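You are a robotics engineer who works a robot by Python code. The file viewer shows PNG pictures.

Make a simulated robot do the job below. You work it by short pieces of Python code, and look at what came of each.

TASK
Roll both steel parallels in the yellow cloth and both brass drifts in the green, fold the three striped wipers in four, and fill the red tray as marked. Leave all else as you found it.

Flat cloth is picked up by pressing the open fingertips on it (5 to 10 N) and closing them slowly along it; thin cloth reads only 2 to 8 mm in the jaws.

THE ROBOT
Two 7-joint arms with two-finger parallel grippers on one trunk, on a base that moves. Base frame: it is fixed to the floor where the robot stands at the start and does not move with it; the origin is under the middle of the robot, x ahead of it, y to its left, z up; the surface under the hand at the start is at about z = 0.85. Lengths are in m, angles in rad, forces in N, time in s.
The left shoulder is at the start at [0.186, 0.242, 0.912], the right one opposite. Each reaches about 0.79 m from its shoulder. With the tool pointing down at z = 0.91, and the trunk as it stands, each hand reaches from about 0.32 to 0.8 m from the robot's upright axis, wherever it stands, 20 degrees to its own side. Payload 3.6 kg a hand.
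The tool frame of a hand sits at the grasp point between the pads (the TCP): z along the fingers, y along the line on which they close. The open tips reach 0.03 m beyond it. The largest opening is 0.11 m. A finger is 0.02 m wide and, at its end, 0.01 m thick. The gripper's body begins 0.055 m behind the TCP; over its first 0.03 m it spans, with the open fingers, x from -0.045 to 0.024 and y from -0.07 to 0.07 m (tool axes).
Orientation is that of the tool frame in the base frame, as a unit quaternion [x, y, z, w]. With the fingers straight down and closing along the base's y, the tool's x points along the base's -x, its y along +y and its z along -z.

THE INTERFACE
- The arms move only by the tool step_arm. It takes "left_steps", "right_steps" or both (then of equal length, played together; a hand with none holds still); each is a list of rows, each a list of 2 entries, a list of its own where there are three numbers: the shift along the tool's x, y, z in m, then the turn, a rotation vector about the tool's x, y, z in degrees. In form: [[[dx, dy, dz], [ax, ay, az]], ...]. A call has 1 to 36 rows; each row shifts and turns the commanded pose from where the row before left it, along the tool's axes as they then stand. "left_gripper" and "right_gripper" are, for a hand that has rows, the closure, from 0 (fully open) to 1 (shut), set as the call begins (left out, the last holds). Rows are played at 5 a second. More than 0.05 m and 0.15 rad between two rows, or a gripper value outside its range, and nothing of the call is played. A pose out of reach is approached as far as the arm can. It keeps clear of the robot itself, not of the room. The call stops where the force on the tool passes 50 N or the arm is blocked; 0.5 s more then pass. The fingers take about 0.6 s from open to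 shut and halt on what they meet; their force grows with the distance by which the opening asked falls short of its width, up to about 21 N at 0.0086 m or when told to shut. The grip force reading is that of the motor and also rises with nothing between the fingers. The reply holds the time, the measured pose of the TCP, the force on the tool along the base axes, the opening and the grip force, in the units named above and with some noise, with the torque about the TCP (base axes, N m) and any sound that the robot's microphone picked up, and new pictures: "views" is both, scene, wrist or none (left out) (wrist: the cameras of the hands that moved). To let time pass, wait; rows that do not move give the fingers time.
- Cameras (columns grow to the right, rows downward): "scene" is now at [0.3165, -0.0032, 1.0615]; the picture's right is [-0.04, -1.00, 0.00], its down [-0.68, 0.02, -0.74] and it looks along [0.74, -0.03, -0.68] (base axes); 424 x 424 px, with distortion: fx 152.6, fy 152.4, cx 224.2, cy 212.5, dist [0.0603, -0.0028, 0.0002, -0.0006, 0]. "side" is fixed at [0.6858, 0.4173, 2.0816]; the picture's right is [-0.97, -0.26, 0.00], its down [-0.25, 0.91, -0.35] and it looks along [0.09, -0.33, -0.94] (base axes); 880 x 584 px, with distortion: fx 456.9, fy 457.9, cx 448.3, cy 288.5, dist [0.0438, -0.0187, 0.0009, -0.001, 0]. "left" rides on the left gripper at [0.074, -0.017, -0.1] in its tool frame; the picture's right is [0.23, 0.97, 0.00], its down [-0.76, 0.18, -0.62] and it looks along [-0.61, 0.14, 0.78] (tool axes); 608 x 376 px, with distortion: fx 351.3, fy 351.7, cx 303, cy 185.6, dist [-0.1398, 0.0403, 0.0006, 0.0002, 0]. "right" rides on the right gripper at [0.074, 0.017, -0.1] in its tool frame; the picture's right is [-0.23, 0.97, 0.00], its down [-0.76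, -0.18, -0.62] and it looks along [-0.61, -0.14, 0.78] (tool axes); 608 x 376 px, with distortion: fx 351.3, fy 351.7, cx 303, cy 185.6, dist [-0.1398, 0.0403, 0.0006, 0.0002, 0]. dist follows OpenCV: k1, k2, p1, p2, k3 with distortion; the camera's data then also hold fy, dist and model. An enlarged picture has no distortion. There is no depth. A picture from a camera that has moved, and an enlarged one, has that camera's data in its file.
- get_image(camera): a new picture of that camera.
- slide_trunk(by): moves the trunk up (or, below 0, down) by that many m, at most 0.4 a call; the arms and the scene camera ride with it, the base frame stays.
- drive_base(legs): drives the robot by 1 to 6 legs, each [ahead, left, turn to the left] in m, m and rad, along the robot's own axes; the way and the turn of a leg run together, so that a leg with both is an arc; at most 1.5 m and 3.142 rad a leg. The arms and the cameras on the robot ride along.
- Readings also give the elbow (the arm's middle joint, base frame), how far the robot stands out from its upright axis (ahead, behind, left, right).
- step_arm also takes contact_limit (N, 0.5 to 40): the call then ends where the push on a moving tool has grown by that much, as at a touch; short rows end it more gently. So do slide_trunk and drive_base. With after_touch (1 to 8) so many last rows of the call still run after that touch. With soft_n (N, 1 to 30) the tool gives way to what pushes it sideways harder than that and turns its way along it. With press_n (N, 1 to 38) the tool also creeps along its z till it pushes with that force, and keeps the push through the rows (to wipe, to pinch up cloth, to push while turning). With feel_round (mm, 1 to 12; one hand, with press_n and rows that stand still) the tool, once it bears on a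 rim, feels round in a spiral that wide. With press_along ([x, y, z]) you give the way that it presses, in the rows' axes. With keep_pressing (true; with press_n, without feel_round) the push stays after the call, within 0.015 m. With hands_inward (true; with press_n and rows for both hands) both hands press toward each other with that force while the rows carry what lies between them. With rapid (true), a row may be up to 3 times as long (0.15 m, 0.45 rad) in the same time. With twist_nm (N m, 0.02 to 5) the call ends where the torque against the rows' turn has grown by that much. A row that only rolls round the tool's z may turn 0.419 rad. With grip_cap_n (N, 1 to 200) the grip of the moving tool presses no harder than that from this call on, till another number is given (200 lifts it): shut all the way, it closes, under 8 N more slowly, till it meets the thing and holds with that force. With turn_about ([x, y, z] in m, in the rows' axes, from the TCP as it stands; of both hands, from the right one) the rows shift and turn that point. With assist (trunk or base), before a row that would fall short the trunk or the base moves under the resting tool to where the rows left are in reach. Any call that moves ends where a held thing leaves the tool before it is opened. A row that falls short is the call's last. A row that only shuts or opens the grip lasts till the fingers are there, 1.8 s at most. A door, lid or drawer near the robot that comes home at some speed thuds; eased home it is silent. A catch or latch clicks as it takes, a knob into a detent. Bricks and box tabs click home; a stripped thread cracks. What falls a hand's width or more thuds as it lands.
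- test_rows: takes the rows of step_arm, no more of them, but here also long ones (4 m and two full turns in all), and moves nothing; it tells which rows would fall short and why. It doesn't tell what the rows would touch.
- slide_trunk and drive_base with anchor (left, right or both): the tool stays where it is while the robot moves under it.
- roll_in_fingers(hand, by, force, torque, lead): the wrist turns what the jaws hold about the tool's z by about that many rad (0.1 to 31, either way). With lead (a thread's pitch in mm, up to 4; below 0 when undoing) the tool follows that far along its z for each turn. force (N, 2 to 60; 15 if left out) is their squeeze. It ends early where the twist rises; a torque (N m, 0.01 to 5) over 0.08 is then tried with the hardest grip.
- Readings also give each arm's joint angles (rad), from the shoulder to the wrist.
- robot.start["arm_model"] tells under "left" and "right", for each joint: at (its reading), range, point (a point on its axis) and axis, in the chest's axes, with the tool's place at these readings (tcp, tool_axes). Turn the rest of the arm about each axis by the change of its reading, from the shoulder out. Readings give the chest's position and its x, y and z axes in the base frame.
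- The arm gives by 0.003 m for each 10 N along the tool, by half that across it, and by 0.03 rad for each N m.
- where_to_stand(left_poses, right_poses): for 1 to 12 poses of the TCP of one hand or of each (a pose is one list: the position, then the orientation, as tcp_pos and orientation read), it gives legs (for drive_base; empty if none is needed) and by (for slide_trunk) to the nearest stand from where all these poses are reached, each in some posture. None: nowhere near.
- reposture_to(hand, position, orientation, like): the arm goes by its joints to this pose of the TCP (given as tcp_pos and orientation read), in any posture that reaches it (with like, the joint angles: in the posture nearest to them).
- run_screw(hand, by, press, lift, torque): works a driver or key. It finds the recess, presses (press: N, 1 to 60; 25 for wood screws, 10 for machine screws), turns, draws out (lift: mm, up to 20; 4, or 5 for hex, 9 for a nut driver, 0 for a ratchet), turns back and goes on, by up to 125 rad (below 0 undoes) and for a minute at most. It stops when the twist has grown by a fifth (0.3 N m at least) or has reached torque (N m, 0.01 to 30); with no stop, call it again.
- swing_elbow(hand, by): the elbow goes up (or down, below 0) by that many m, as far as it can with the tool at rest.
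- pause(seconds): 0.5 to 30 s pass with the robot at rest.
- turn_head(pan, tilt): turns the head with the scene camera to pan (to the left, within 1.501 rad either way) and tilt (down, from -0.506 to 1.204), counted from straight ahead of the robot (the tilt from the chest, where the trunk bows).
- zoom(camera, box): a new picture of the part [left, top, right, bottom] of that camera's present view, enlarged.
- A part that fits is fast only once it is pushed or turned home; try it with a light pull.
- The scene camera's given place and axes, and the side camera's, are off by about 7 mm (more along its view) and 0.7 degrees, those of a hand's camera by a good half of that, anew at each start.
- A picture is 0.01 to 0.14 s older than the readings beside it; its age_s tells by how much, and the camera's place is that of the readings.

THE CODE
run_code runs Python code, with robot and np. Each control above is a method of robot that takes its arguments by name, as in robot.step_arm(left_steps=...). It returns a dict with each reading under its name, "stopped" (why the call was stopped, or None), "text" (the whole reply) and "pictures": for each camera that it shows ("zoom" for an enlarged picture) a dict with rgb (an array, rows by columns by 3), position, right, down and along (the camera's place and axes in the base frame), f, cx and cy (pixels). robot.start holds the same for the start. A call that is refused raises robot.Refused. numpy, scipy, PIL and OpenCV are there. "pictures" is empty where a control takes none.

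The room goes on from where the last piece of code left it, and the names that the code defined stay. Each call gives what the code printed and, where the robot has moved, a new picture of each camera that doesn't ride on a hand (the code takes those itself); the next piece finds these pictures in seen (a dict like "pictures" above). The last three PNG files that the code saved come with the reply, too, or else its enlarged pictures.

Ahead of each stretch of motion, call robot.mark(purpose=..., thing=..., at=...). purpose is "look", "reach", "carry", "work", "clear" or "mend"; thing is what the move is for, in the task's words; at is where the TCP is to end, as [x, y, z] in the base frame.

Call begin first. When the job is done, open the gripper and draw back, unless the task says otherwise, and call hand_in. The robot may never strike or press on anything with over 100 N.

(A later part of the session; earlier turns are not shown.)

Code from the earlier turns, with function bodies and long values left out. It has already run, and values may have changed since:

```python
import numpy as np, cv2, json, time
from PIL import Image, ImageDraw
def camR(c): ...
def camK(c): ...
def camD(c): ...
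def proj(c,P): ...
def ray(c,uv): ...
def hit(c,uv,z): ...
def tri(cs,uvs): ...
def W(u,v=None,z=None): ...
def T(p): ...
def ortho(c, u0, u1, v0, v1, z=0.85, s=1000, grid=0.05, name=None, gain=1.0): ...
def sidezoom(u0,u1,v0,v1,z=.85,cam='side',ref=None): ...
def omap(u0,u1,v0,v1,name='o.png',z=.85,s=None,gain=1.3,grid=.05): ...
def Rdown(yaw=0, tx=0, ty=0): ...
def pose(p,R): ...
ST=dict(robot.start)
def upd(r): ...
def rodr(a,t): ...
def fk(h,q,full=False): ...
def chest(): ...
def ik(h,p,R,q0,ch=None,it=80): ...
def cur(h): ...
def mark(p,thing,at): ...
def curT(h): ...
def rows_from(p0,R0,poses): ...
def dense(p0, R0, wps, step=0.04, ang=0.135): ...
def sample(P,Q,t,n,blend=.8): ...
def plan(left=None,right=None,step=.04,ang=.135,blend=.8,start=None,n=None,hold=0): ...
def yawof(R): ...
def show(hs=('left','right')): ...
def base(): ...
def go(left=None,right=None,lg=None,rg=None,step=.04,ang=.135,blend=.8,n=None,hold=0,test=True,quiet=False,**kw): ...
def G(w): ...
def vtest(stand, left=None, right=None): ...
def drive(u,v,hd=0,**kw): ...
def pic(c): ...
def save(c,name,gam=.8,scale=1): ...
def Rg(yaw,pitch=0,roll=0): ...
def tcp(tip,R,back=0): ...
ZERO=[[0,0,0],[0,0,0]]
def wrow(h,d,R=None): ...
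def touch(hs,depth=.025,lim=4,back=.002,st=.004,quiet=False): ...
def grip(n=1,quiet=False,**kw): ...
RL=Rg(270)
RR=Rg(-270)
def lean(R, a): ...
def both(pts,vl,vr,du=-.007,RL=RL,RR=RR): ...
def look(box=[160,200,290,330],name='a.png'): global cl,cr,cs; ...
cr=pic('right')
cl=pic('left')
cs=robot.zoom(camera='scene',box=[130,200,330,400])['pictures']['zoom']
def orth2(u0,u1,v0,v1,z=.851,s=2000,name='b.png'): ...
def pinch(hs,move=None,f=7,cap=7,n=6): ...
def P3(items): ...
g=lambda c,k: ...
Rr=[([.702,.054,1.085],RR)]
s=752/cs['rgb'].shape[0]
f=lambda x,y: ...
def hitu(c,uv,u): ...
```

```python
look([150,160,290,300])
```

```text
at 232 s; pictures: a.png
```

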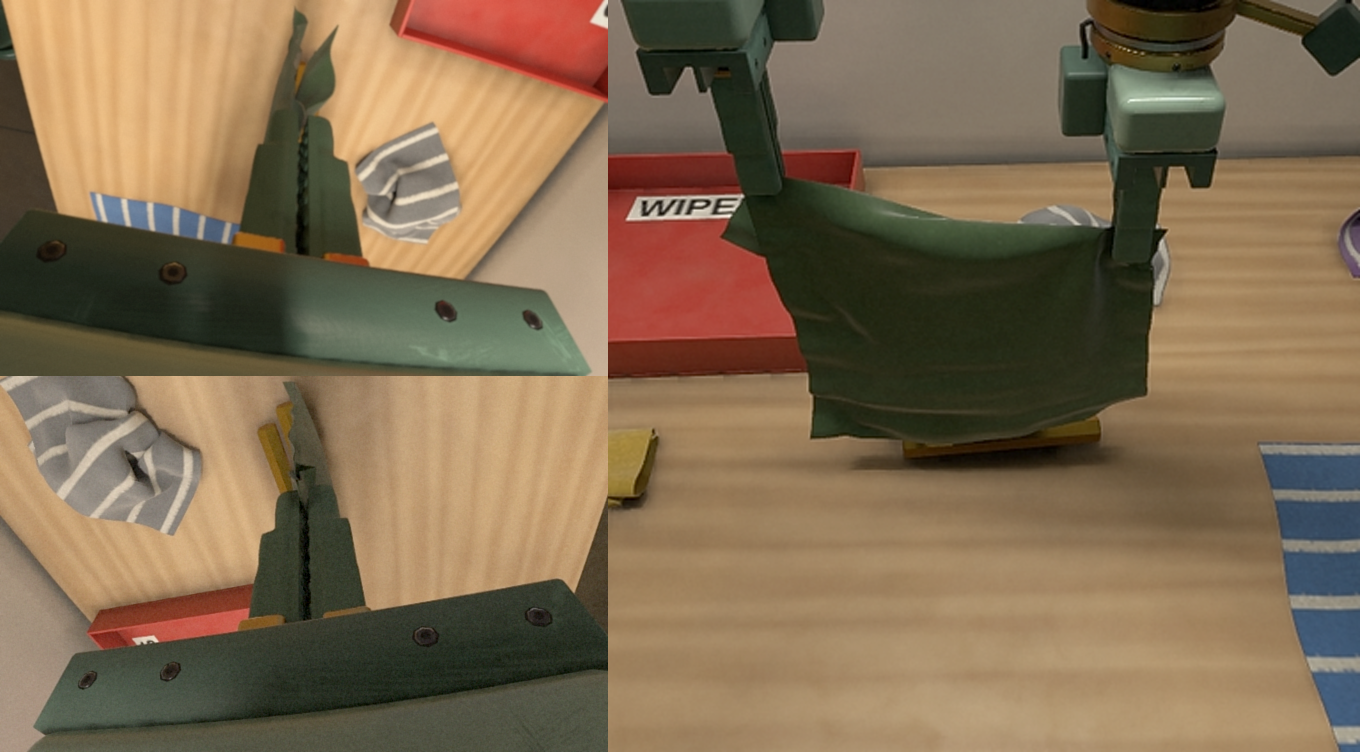

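```python
z1=robot.zoom(camera='right',box=[200,0,400,140])['pictures']['zoom']
z2=robot.zoom(camera='left',box=[210,0,410,140])['pictures']['zoom']
z3=robot.zoom(camera='scene',box=[170,180,262,254])['pictures']['zoom']
z4=sidezoom(.62,.82,.0,.28,.97)
Image.fromarray(np.hstack([g(z2,.75),g(z1,.65)])).save('a.png')
save(z3,'b.png',.55,2);save(z4,'c.png',.65,1)
```

```text
at 232 s; pictures: a.png, b.png, c.png
```

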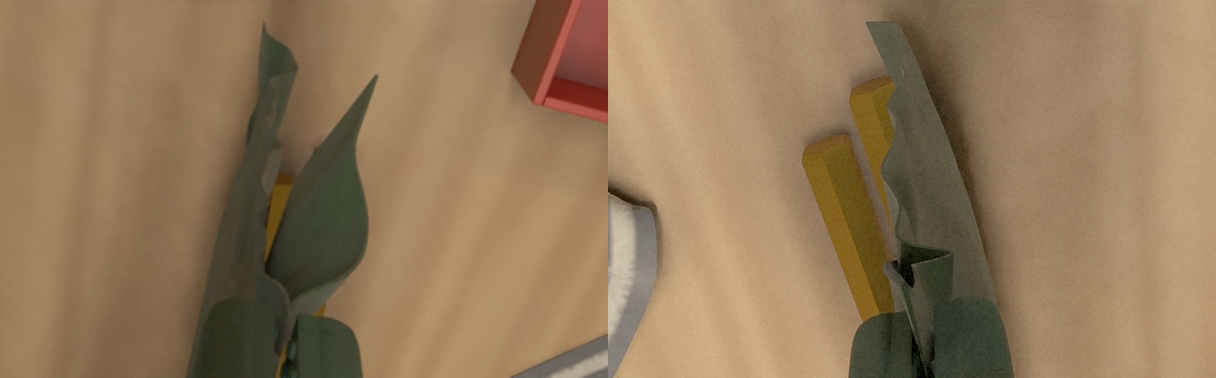

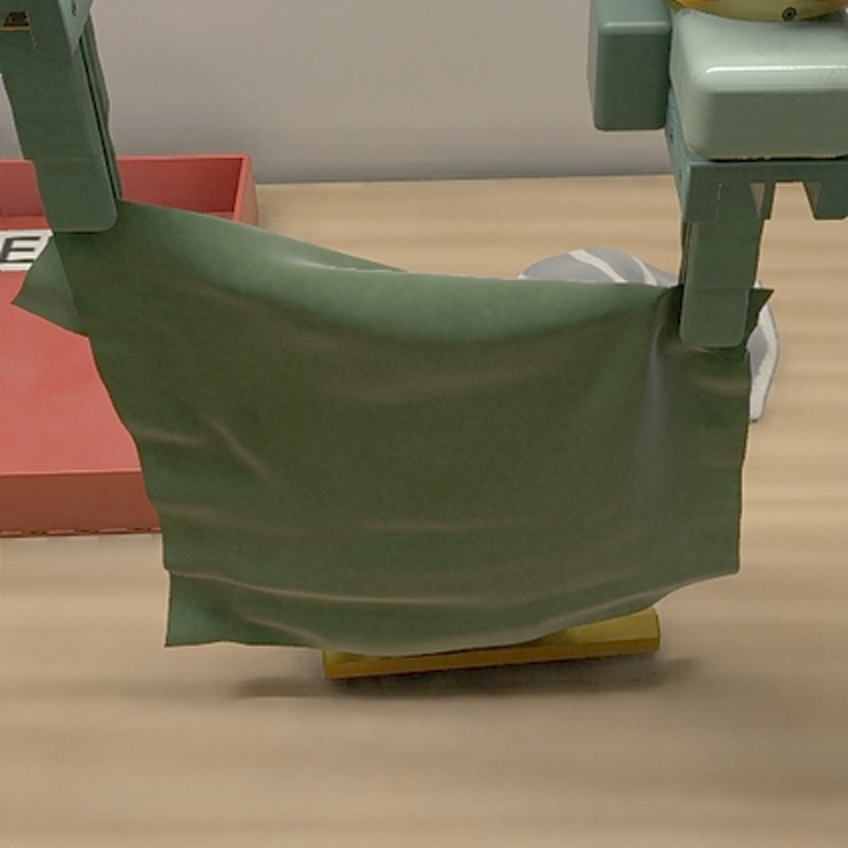

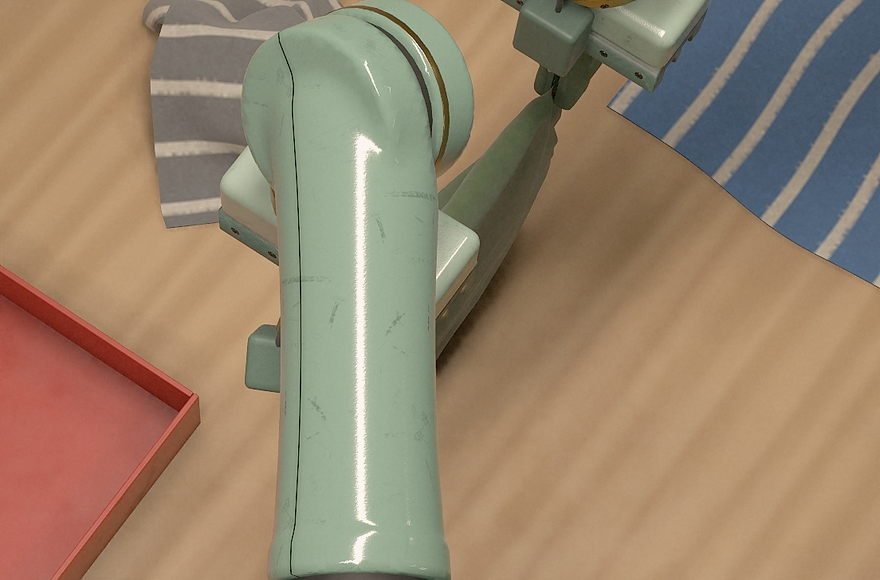

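```python
mark('mend','green cloth',[.44,.26,.895])
r=go(left=[([.665,.258,1.125],RL),([.485,.258,.945],RL),([.435,.258,.897],RL)],right=[([.668,.054,1.072],RR),([.505,.052,.912],RR),([.478,.052,.895],RR)],step=.026)
look([140,215,290,365])
```

```text
t 235.8 rows 15 {"left joints allow a turn about the tool's z of": [6.283, -0.349], "right joints allow a turn about the tool's z of": [0.524, -6.283]}
left uvz [0.435  0.2586 0.8964] yaw -90.1 z [ 0. -0. -1.] F [ 0.7 -0.4 -0.4] open 0.0022 gf 4.5 q [ 1.26  0.65 -1.73  2.41 -2.71  1.89  2.76]
right uvz [0.4781 0.0512 0.895 ] yaw 89.8 z [-0.  0. -1.] F [-0.5  0.2 -0.2] open 0.0022 gf 20.9 q [ 1.31  0.53 -1.7   2.22 -2.6   1.84  2.71]
at 236 s; pictures: scene, side, a.png
```

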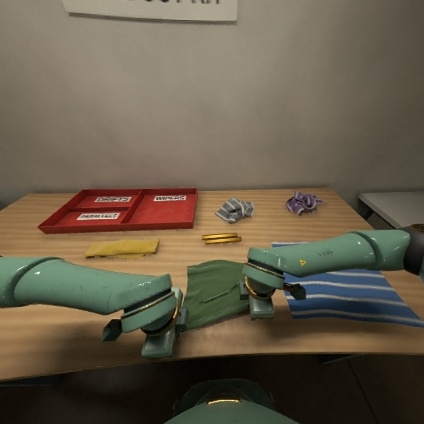

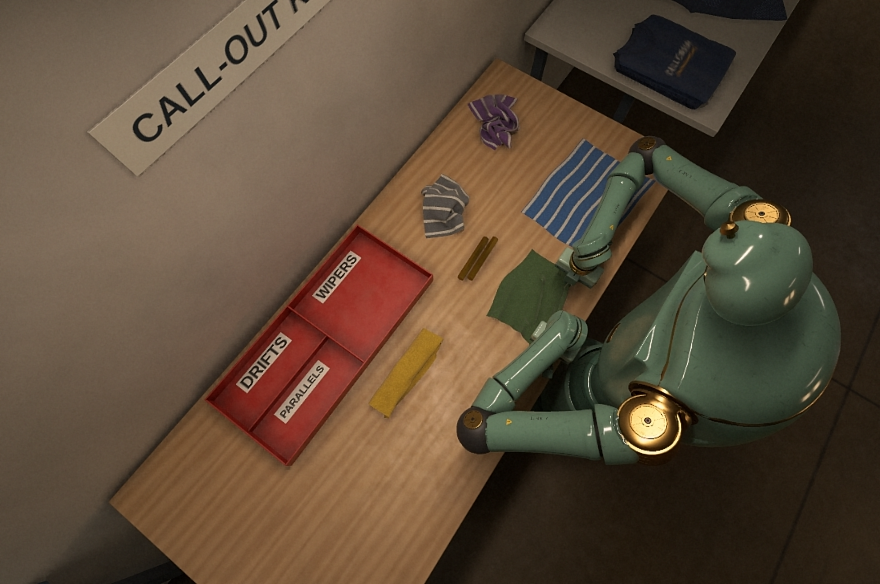

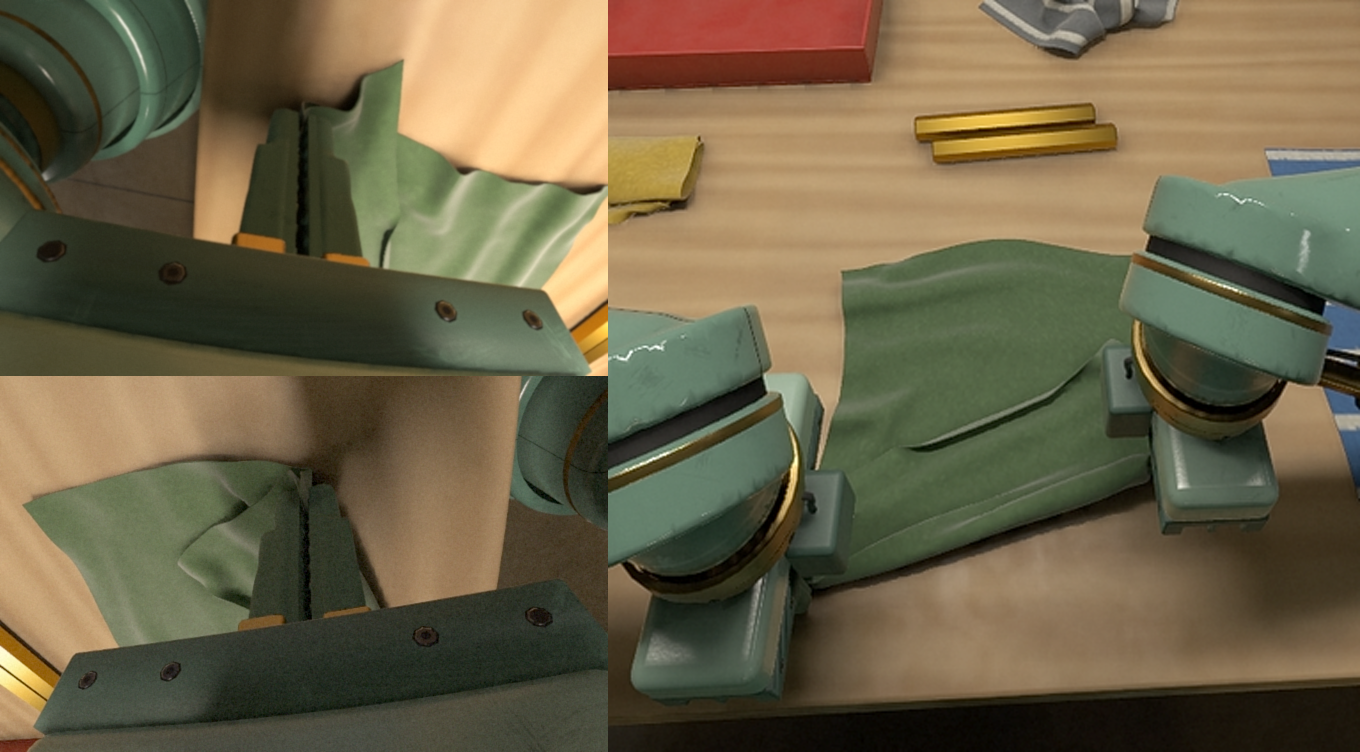

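```python
z4=sidezoom(.38,.80,-.03,.32,.85)
a=ortho(z4,.38,.80,-.03,.32,z=.852,s=1800,grid=.02,name='x.png',gain=1.3)
b=ortho(cs,.38,.80,-.03,.32,z=.852,s=1800,grid=.02,name='x.png',gain=1.2)
Image.fromarray(np.hstack([a,b])).save('a.png')
print('R corner (right cam)',T(hit(cr,[[23,503-376]],.852)))
```

```text
R corner (right cam) [[0.6139 0.0187 0.852 ]]
at 236 s; pictures: x.png, a.png
```

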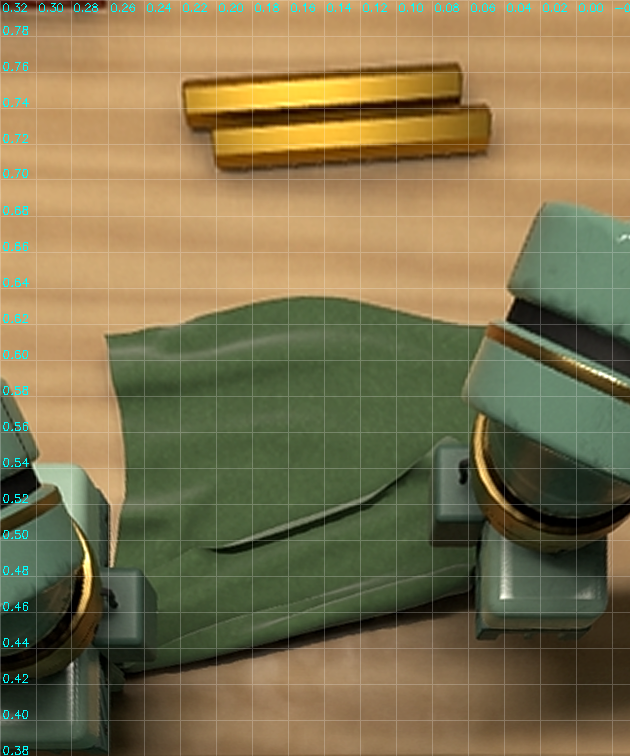

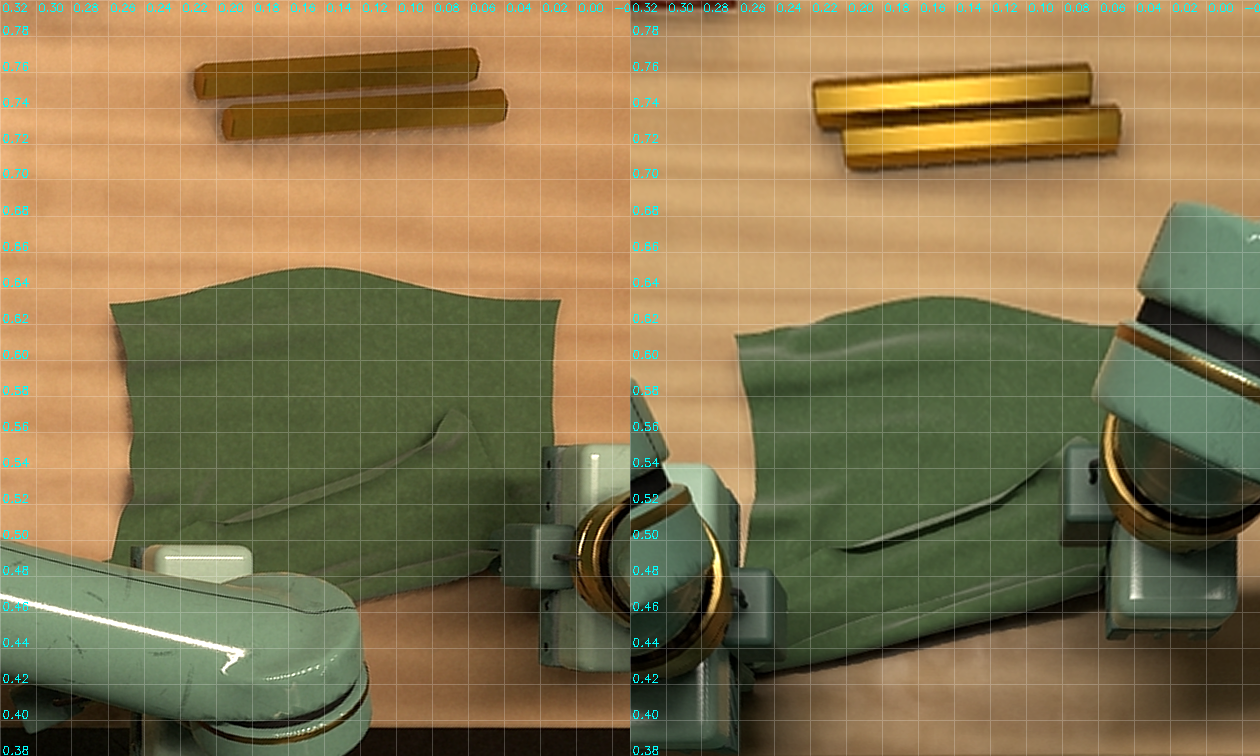

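```python
mark('mend','green cloth',[.602,.252,.8825])
r=go(left=[([.436,.259,.915],RL,.012),([.46,.258,.94],RL),([.585,.253,.925],RL),([.602,.252,.90],RL,.02)],
     right=[([.478,.050,.913],RR,.012),([.50,.046,.94],RR),([.58,.035,.925],RR),([.594,.033,.90],RR,.02)],lg=G(.030),rg=G(.030),step=.035)
look([140,215,290,365])
a=ortho(cl,.56,.66,.20,.30,z=.852,s=4000,grid=.01,name='x.png');b=ortho(cr,.56,.66,-.01,.09,z=.852,s=4000,grid=.01,name='x.png',gain=1.3)
Image.fromarray(np.hstack([a,b])).save('b.png')
```

```text
t 237.9 rows 8 {"left joints allow a turn about the tool's z of": [5.585, -0.873], "right joints allow a turn about the tool's z of": [0.873, -5.76]}
left uvz [0.602  0.2519 0.8995] yaw -90.1 z [-0.    0.01 -1.  ] F [0.4 0.  0.2] open 0.0302 gf 0.0 q [ 1.38  0.55 -1.6   1.84 -2.42  1.76  2.33]
right uvz [0.5932 0.0333 0.9   ] yaw 90.4 z [ 0. -0. -1.] F [-0.5  0.  -0.2] open 0.0301 gf 0.1 q [ 1.4   0.54 -1.63  1.86 -2.41  1.74  2.38]
at 238 s; pictures: scene, side, a.png, x.png, b.png
```

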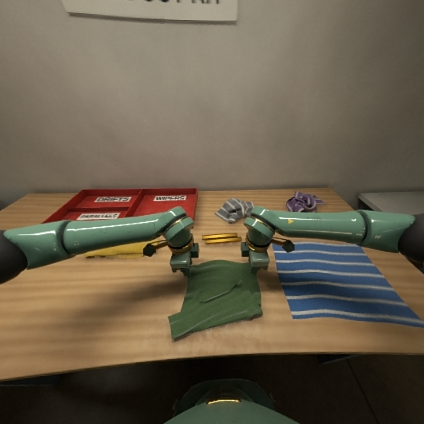

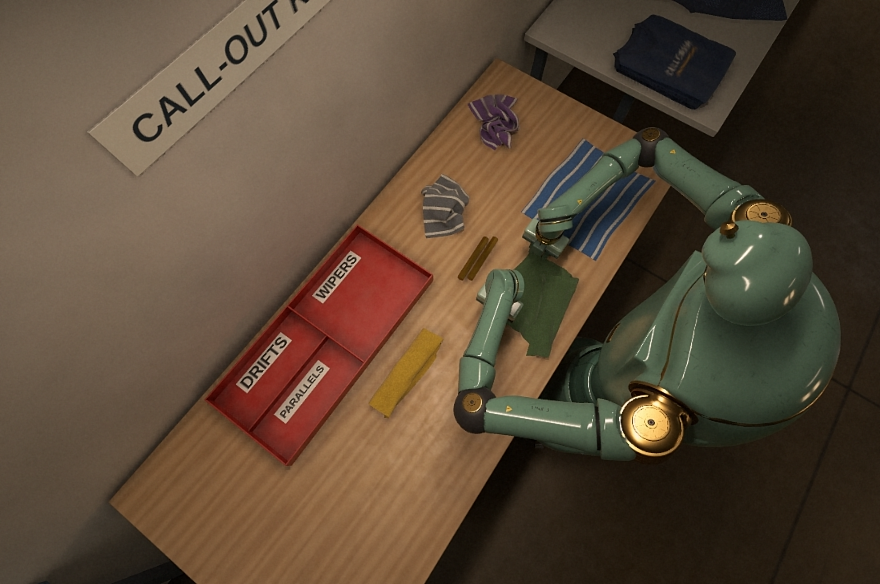

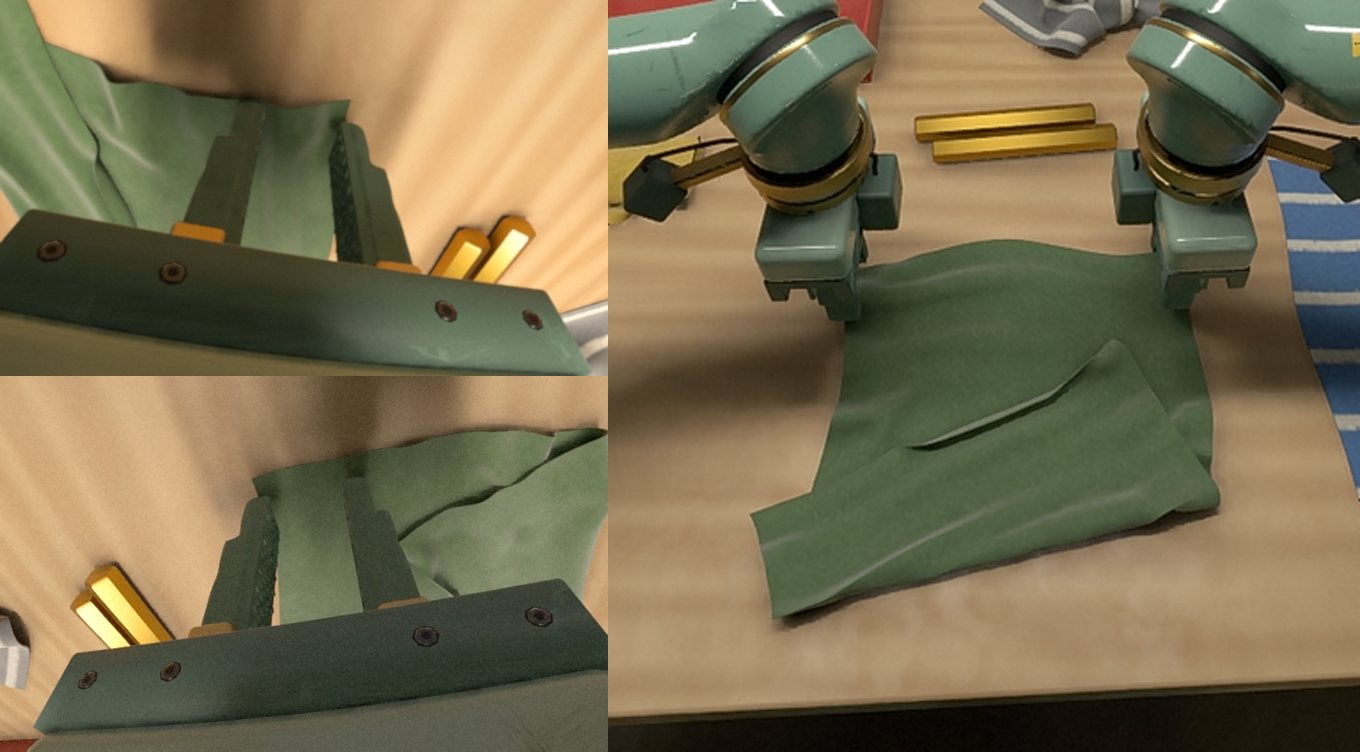

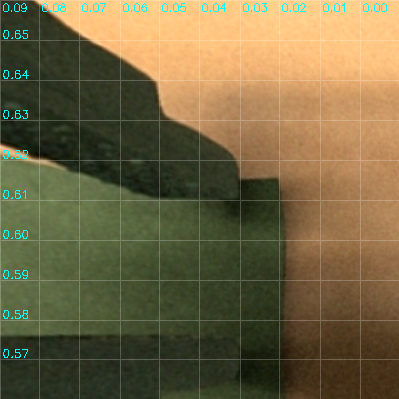

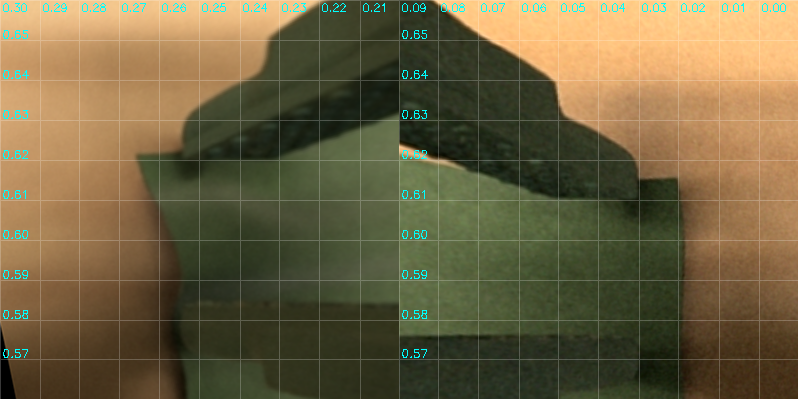

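```python
def pinch2(hs,f=7,n1=2,n2=3,quiet=False,**kw):
    t0=ST['t']
    r=upd(robot.step_arm(press_n=f,**{h+'_steps':[ZERO]*n1 for h in hs}))
    F=[ST[h+'_force'][2] for h in hs];t1=ST['t']
    r=upd(robot.step_arm(press_n=f,**{h+'_steps':[ZERO]*n2 for h in hs},**{h+'_gripper':1 for h in hs},**kw))
    if r['stopped']:print(r['stopped'])
    print('press',F,'t',t0,t1,ST['t'])
    if not quiet:show(hs)
    return r
r=go(left=[([.600,.248,.8815],RL)],right=[([.593,.032,.8815],RR)],step=.01)
pinch2(['left','right'],grip_cap_n=200)
look([140,215,290,365])
```

```text
t 238.7 rows 2 {"left joints allow a turn about the tool's z of": [5.585, -0.873], "right joints allow a turn about the tool's z of": [0.873, -5.76]}
left uvz [0.6006 0.2488 0.8814] yaw -90.2 z [-0. -0. -1.] F [ 0.4 -0.1  0.1] open 0.0302 gf 0.1 q [ 1.34  0.54 -1.61  1.81 -2.44  1.72  2.34]
right uvz [0.593  0.0321 0.8824] yaw 89.7 z [ 0. -0. -1.] F [-0.4 -0.1 -0.2] open 0.0301 gf 0.0 q [ 1.36  0.54 -1.64  1.84 -2.44  1.71  2.4 ]
press [8.6, 7.2] t 238.7 239.3 244.9
left uvz [0.6007 0.2476 0.8808] yaw -90.1 z [ 0. -0. -1.] F [ 1.3 -0.1  7.3] open 0.0071 gf 12.1 q [ 1.33  0.54 -1.61  1.81 -2.45  1.72  2.34]
right uvz [0.5926 0.0322 0.8809] yaw 89.9 z [-0.  0. -1.] F [-1.1  0.7  7.1] open 0.0023 gf 4.2 q [ 1.35  0.54 -1.64  1.83 -2.43  1.7   2.39]
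at 245 s; pictures: scene, side, a.png
```

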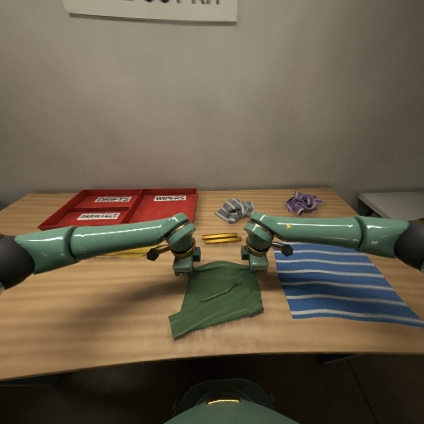

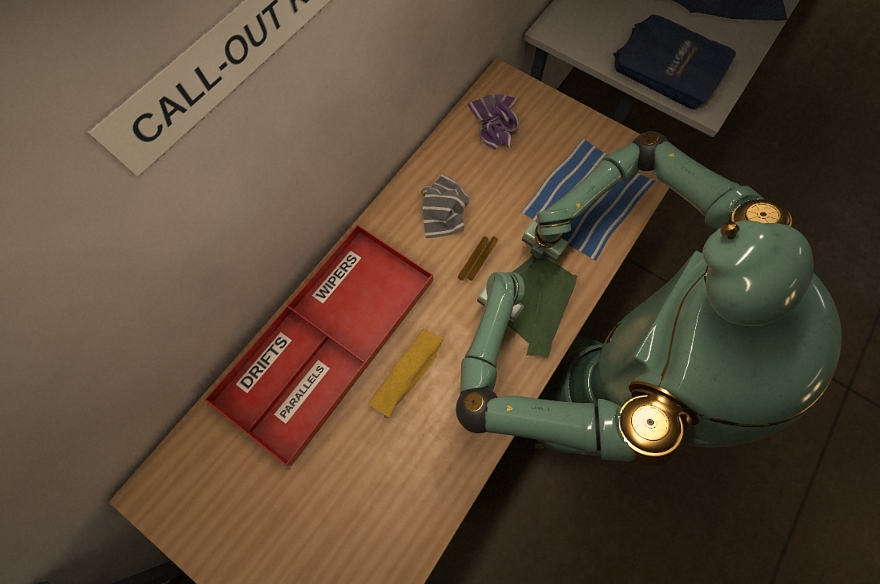

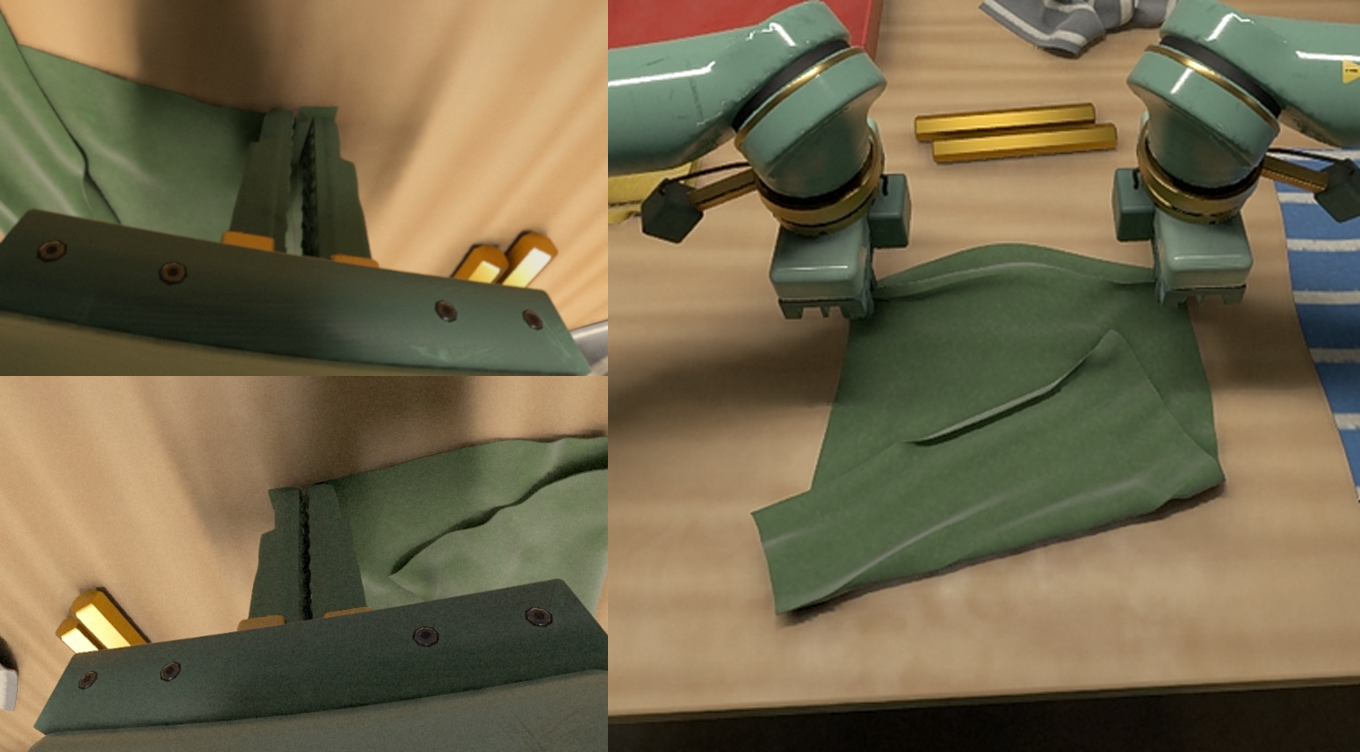

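```python
mark('mend','green cloth',[.44,.25,1.18])
r=go(left=[([.600,.248,.892],RL,.006),([.57,.250,1.0],RL),([.46,.252,1.14],RL),([.44,.252,1.18],RL)],
     right=[([.593,.032,.892],RR,.006),([.563,.031,1.0],RR),([.453,.030,1.14],RR),([.433,.030,1.18],RR)],step=.035,hold=2)
look([100,120,340,400])
```

```text
t 248.1 rows 14 {'left_mean force': [0.27, -0.08, 0.28], 'right_mean force': [-0.56, 0.07, 0.23], "left joints allow a turn about the tool's z of": [5.585, -0.698], "right joints allow a turn about the tool's z of": [0.349, -5.76]}
left uvz [0.4398 0.2527 1.1775] yaw -89.9 z [-0. -0. -1.] F [ 0.5 -0.3 -0.1] open 0.0024 gf 2.6 q [ 1.85  0.54 -1.11  2.35 -1.93  2.33  2.63]
right uvz [0.433  0.0318 1.177 ] yaw 89.9 z [ 0.   -0.01 -1.  ] F [-0.4 -0.1 -0.2] open 0.0023 gf 3.9 q [ 1.87  0.51 -1.12  2.36 -1.91  2.31  2.68]
at 248 s; pictures: scene, side, a.png
```

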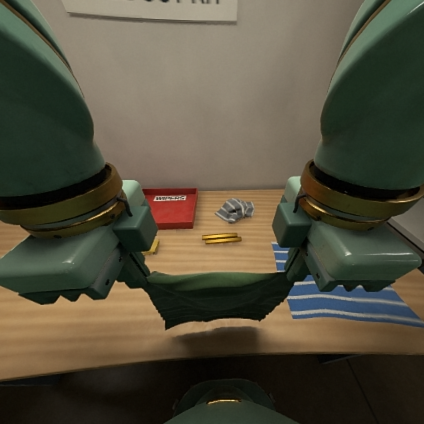

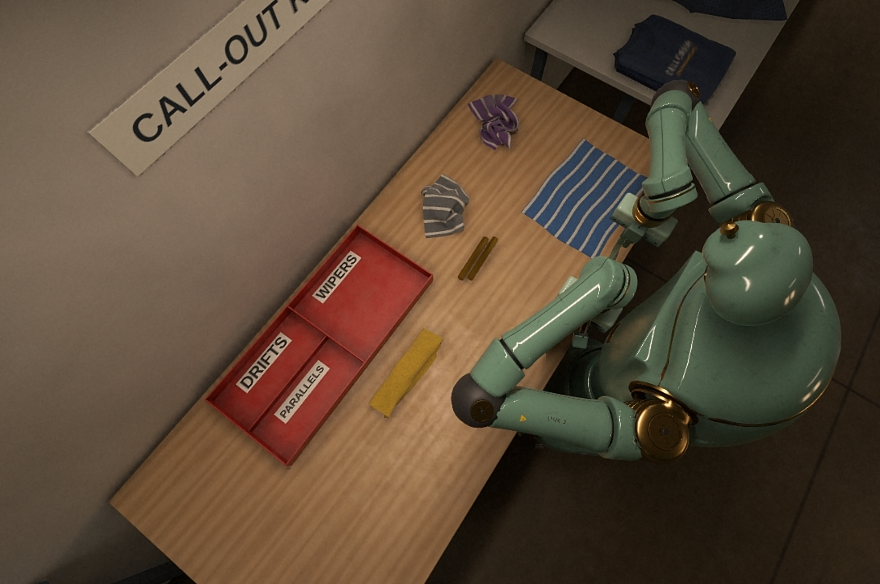

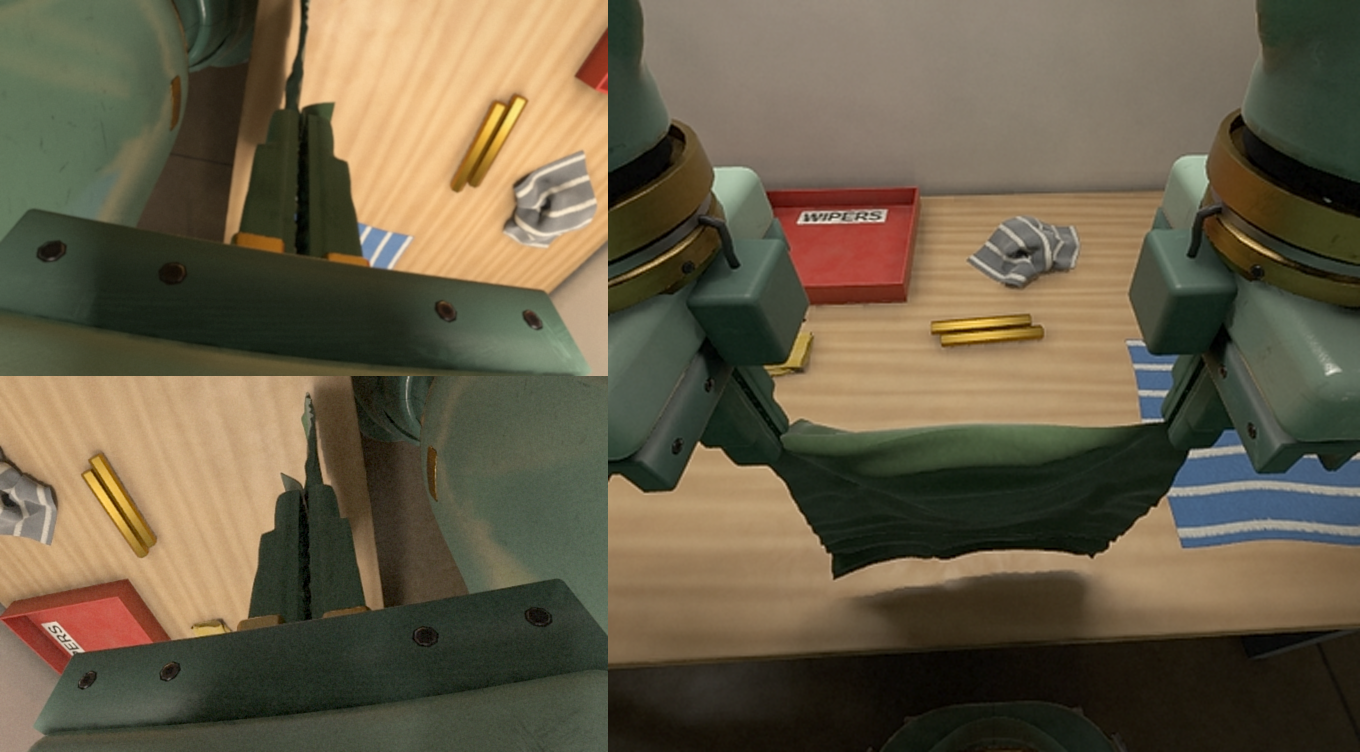

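```python
z3=robot.zoom(camera='scene',box=[135,250,305,350])['pictures']['zoom'];save(z3,'b.png',.5,2);print(z3['rgb'].shape)
z1=robot.zoom(camera='right',box=[230,0,390,130])['pictures']['zoom']
z2=robot.zoom(camera='left',box=[220,0,380,130])['pictures']['zoom']
Image.fromarray(np.hstack([g(z2,.7),g(z1,.6)])).save('a.png')
s=752/cs['rgb'].shape[0];sx=752/cs['rgb'].shape[1]
f=lambda x,y:[(x-608)/sx,y/s]
print(cs['rgb'].shape,hitu(cs,[f(834,579),f(960,556),f(1093,558)],.43))
print(P3([(cs,f(1093,558)),(cr,(309,393-376))]))
```

```text
(424, 424, 3)
(424, 424, 3) [[0.43   0.2883 0.8595]
 [0.43   0.1621 0.923 ]
 [0.43   0.0398 0.8972]]
(array([0.4312, 0.0374, 0.8873]), array([0.8, 1. ]))
at 250 s; pictures: b.png, a.png
```

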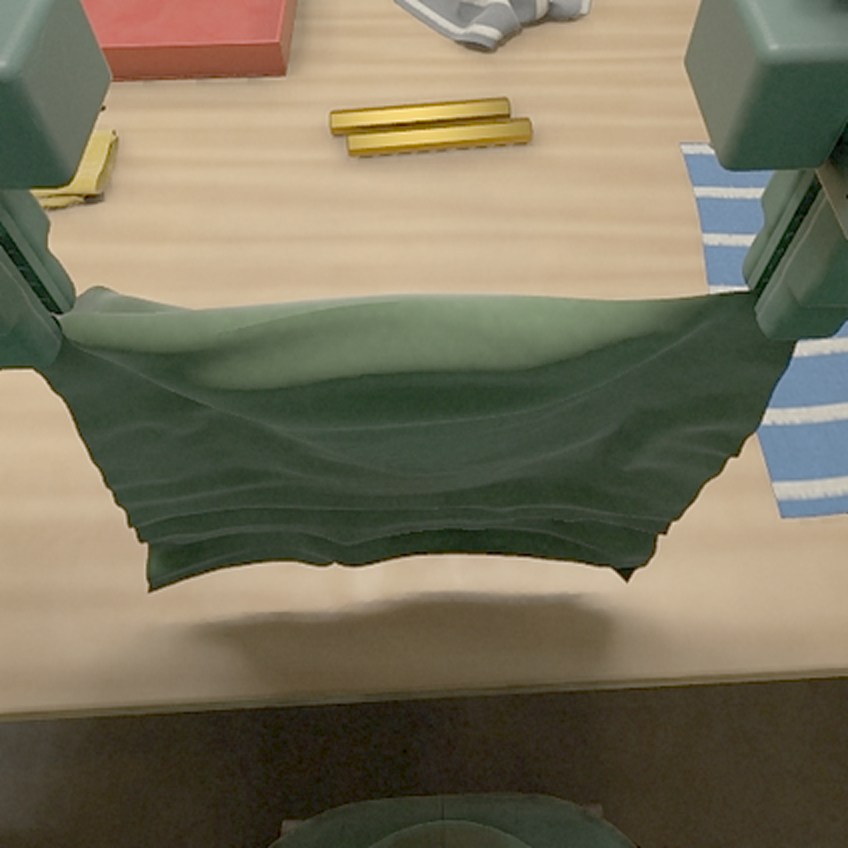

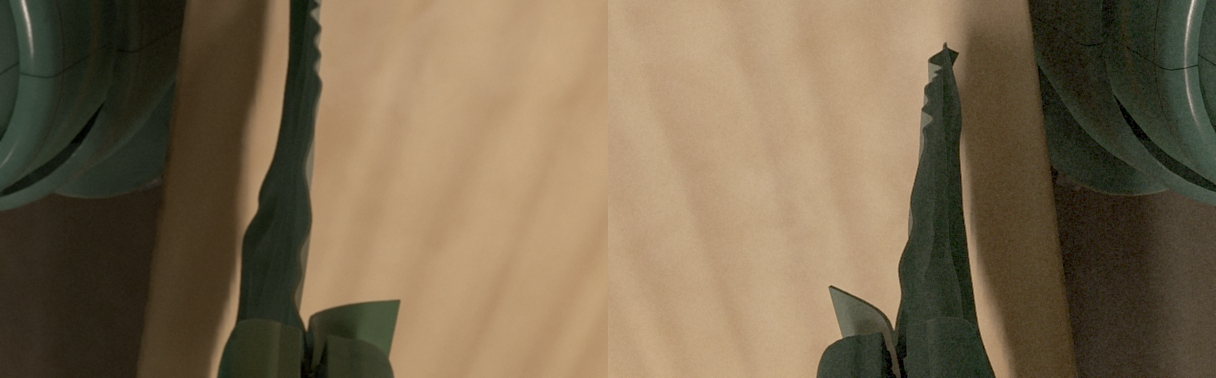

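```python
mark('mend','green cloth',[.668,.25,.8815])
r=go(left=[([.418,.252,1.15],RL,.015),([.425,.252,1.128],RL,.015),([.655,.250,.90],RL),([.668,.250,.8815],RL,.012)],
     right=[([.411,.031,1.15],RR,.015),([.418,.031,1.128],RR,.015),([.648,.031,.90],RR),([.661,.031,.8815],RR,.012)],step=.028)
look([140,215,290,365])
```

```text
t 254.2 rows 18 {"left joints allow a turn about the tool's z of": [5.411, -1.047], "right joints allow a turn about the tool's z of": [1.047, -5.411]}
left uvz [0.6672 0.2497 0.8812] yaw -90.1 z [-0.    0.01 -1.  ] F [0.3 0.1 2.3] open 0.0024 gf 2.4 q [ 1.37  0.44 -1.58  1.51 -2.37  1.7   2.15]
right uvz [0.6598 0.0316 0.881 ] yaw 89.9 z [-0.    0.01 -1.  ] F [-0.4  0.1  0.4] open 0.0023 gf 4.0 q [ 1.37  0.45 -1.6   1.54 -2.35  1.68  2.19]
at 254 s; pictures: scene, side, a.png
```

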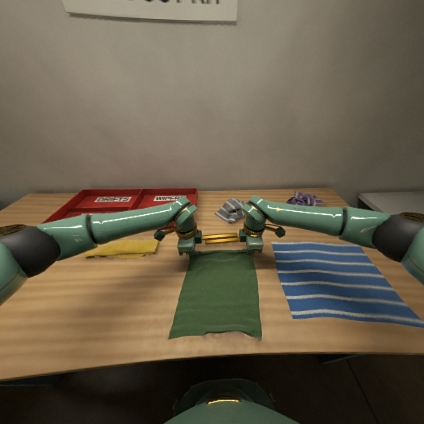

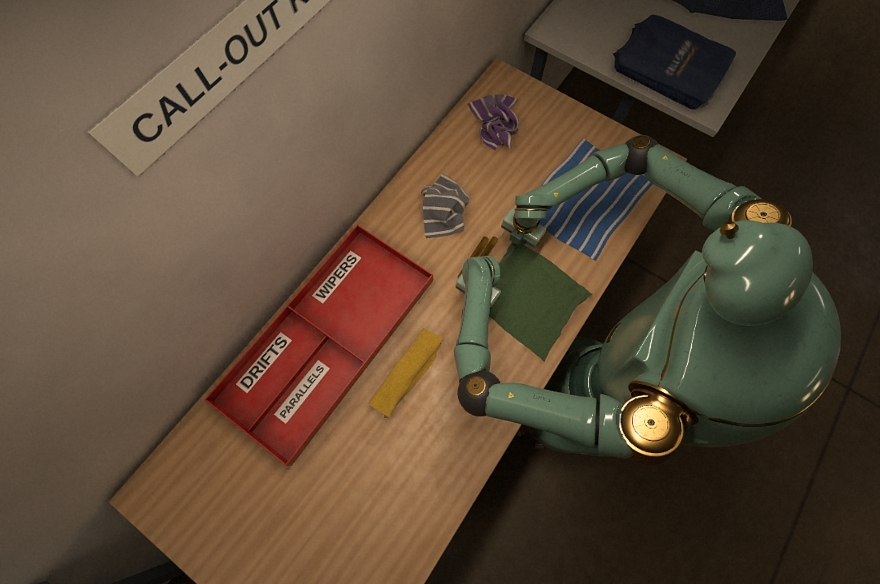

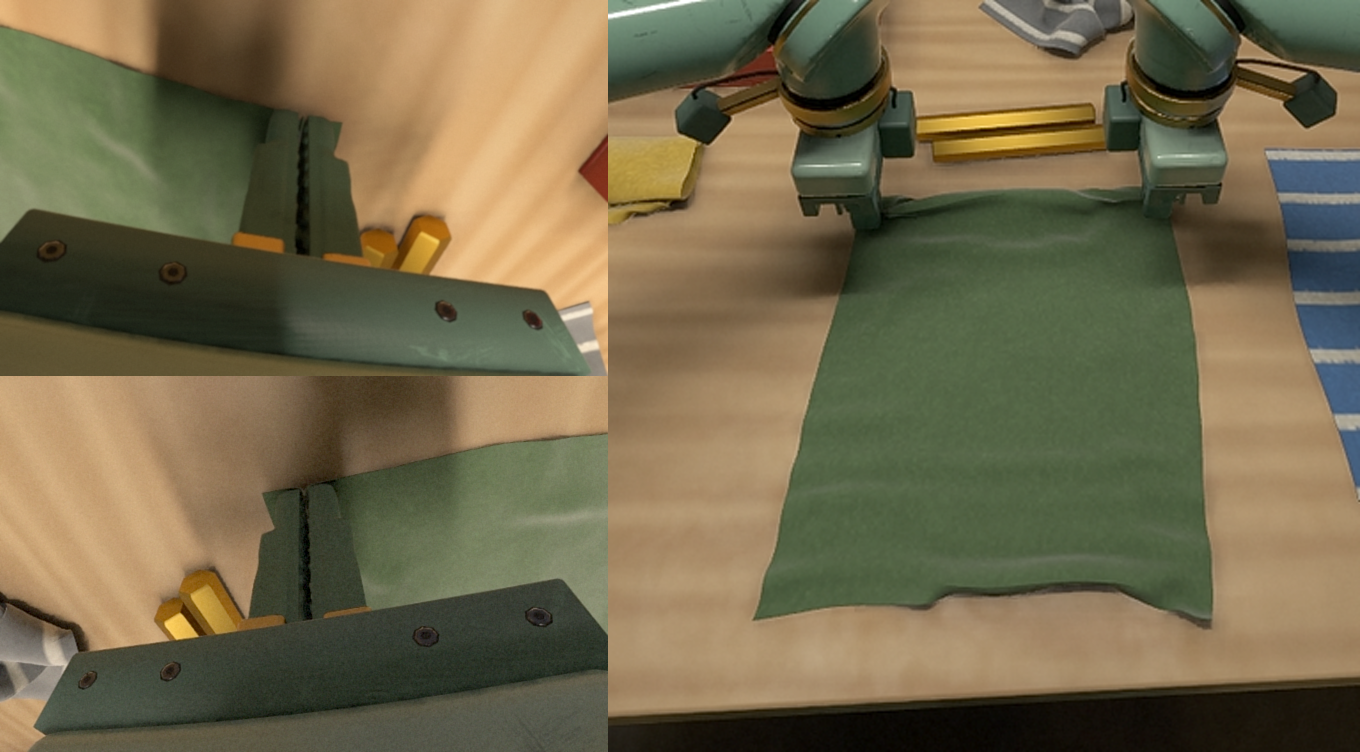

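```python
mark('clear','green cloth',[.668,.25,.91])
r=upd(robot.step_arm(left_steps=[ZERO],right_steps=[wrow('right',[0,0,-.0008])],left_gripper=G(.027),right_gripper=G(.027)))
mark('reach','brass drift',[.7225,.132,.915])
RD=Rg(270+3.4)
print(T(RD[:,1]))
r=go(left=[([.668,.250,.90],RL,.015),([.68,.235,.935],RL),([.7225,.132,.925],RD),([.7225,.132,.915],RD)],
     right=[([.661,.031,.90],RR,.015),([.65,.01,.935],RR),([.61,-.05,.95],RR)],step=.035)
look([140,215,290,365])
```

```text
[0.9982 0.0593 0.    ]
t 261.6 rows 6 {"left joints allow a turn about the tool's z of": [5.061, -1.047], "right joints allow a turn about the tool's z of": [1.222, -5.411]}
left uvz [0.7227 0.1314 0.915 ] yaw -86.5 z [-0.  0. -1.] F [ 0.8 -0.1  0. ] open 0.0266 gf 0.1 q [ 1.45 -0.01 -1.56  0.95 -2.31  1.75  2.06]
right uvz [ 0.6098 -0.0499  0.9491] yaw 89.9 z [ 0. -0. -1.] F [0.  0.2 0. ] open 0.0274 gf 0.0 q [ 1.48  0.78 -1.58  1.94 -2.32  1.79  2.18]
at 262 s; pictures: scene, side, a.png
```

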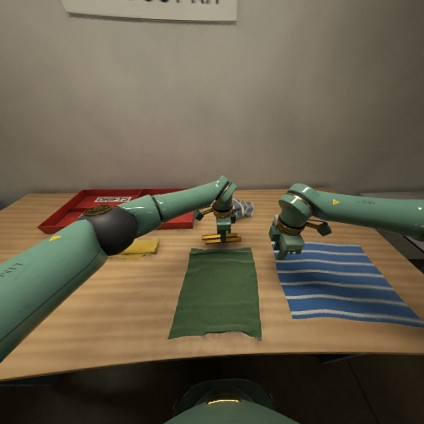

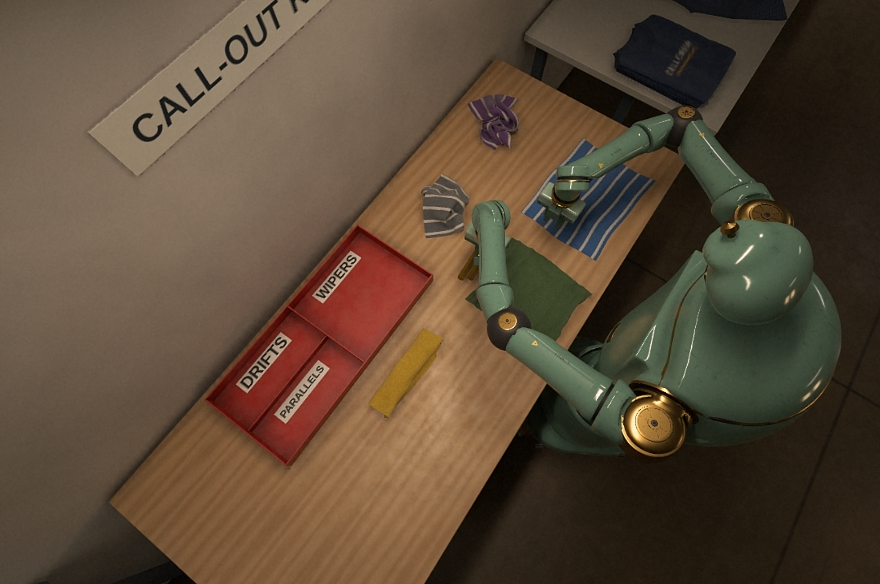

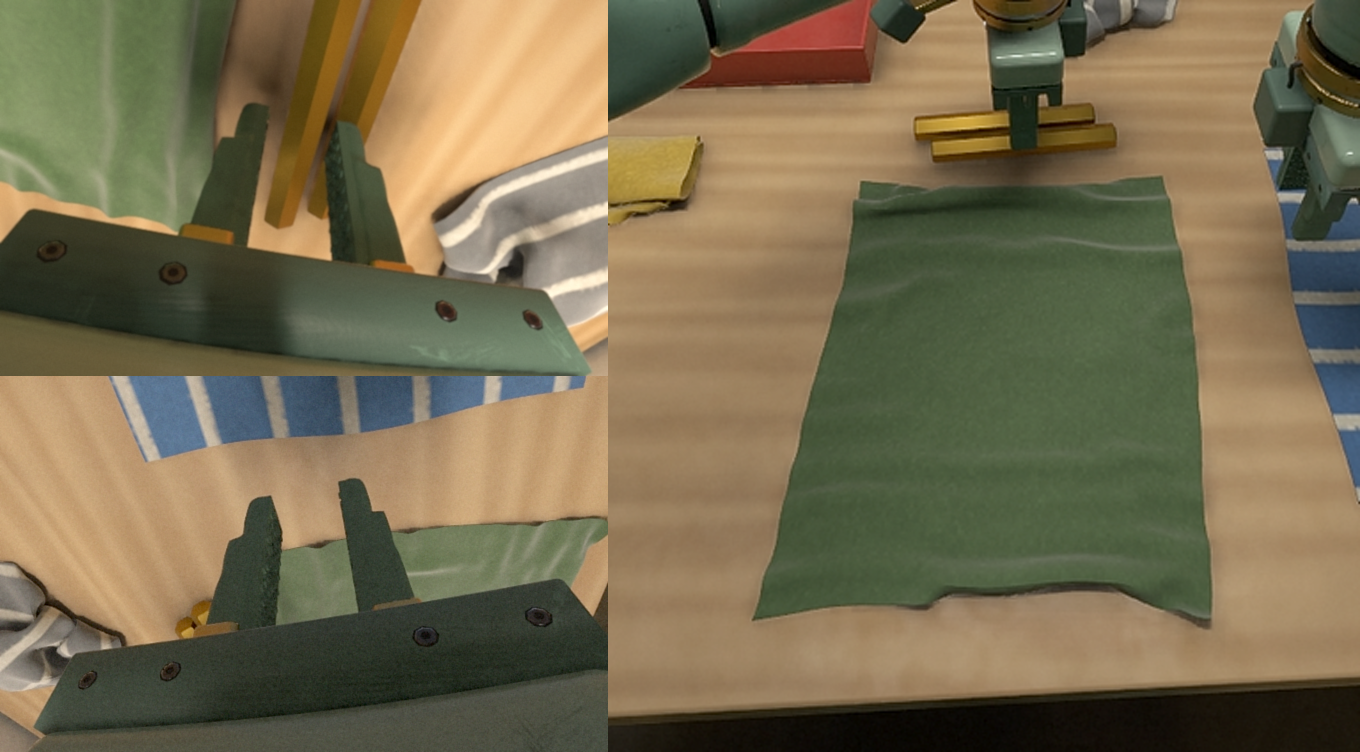

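```python
a=ortho(cl,.67,.79,.03,.23,z=.859,s=5000,grid=.01,name='a.png')
z4=sidezoom(.38,.80,-.03,.32,.85)
b=ortho(cs,.38,.80,-.03,.32,z=.852,s=1800,grid=.02,name='b.png',gain=1.2)
```

```text
at 262 s; pictures: a.png, b.png
```

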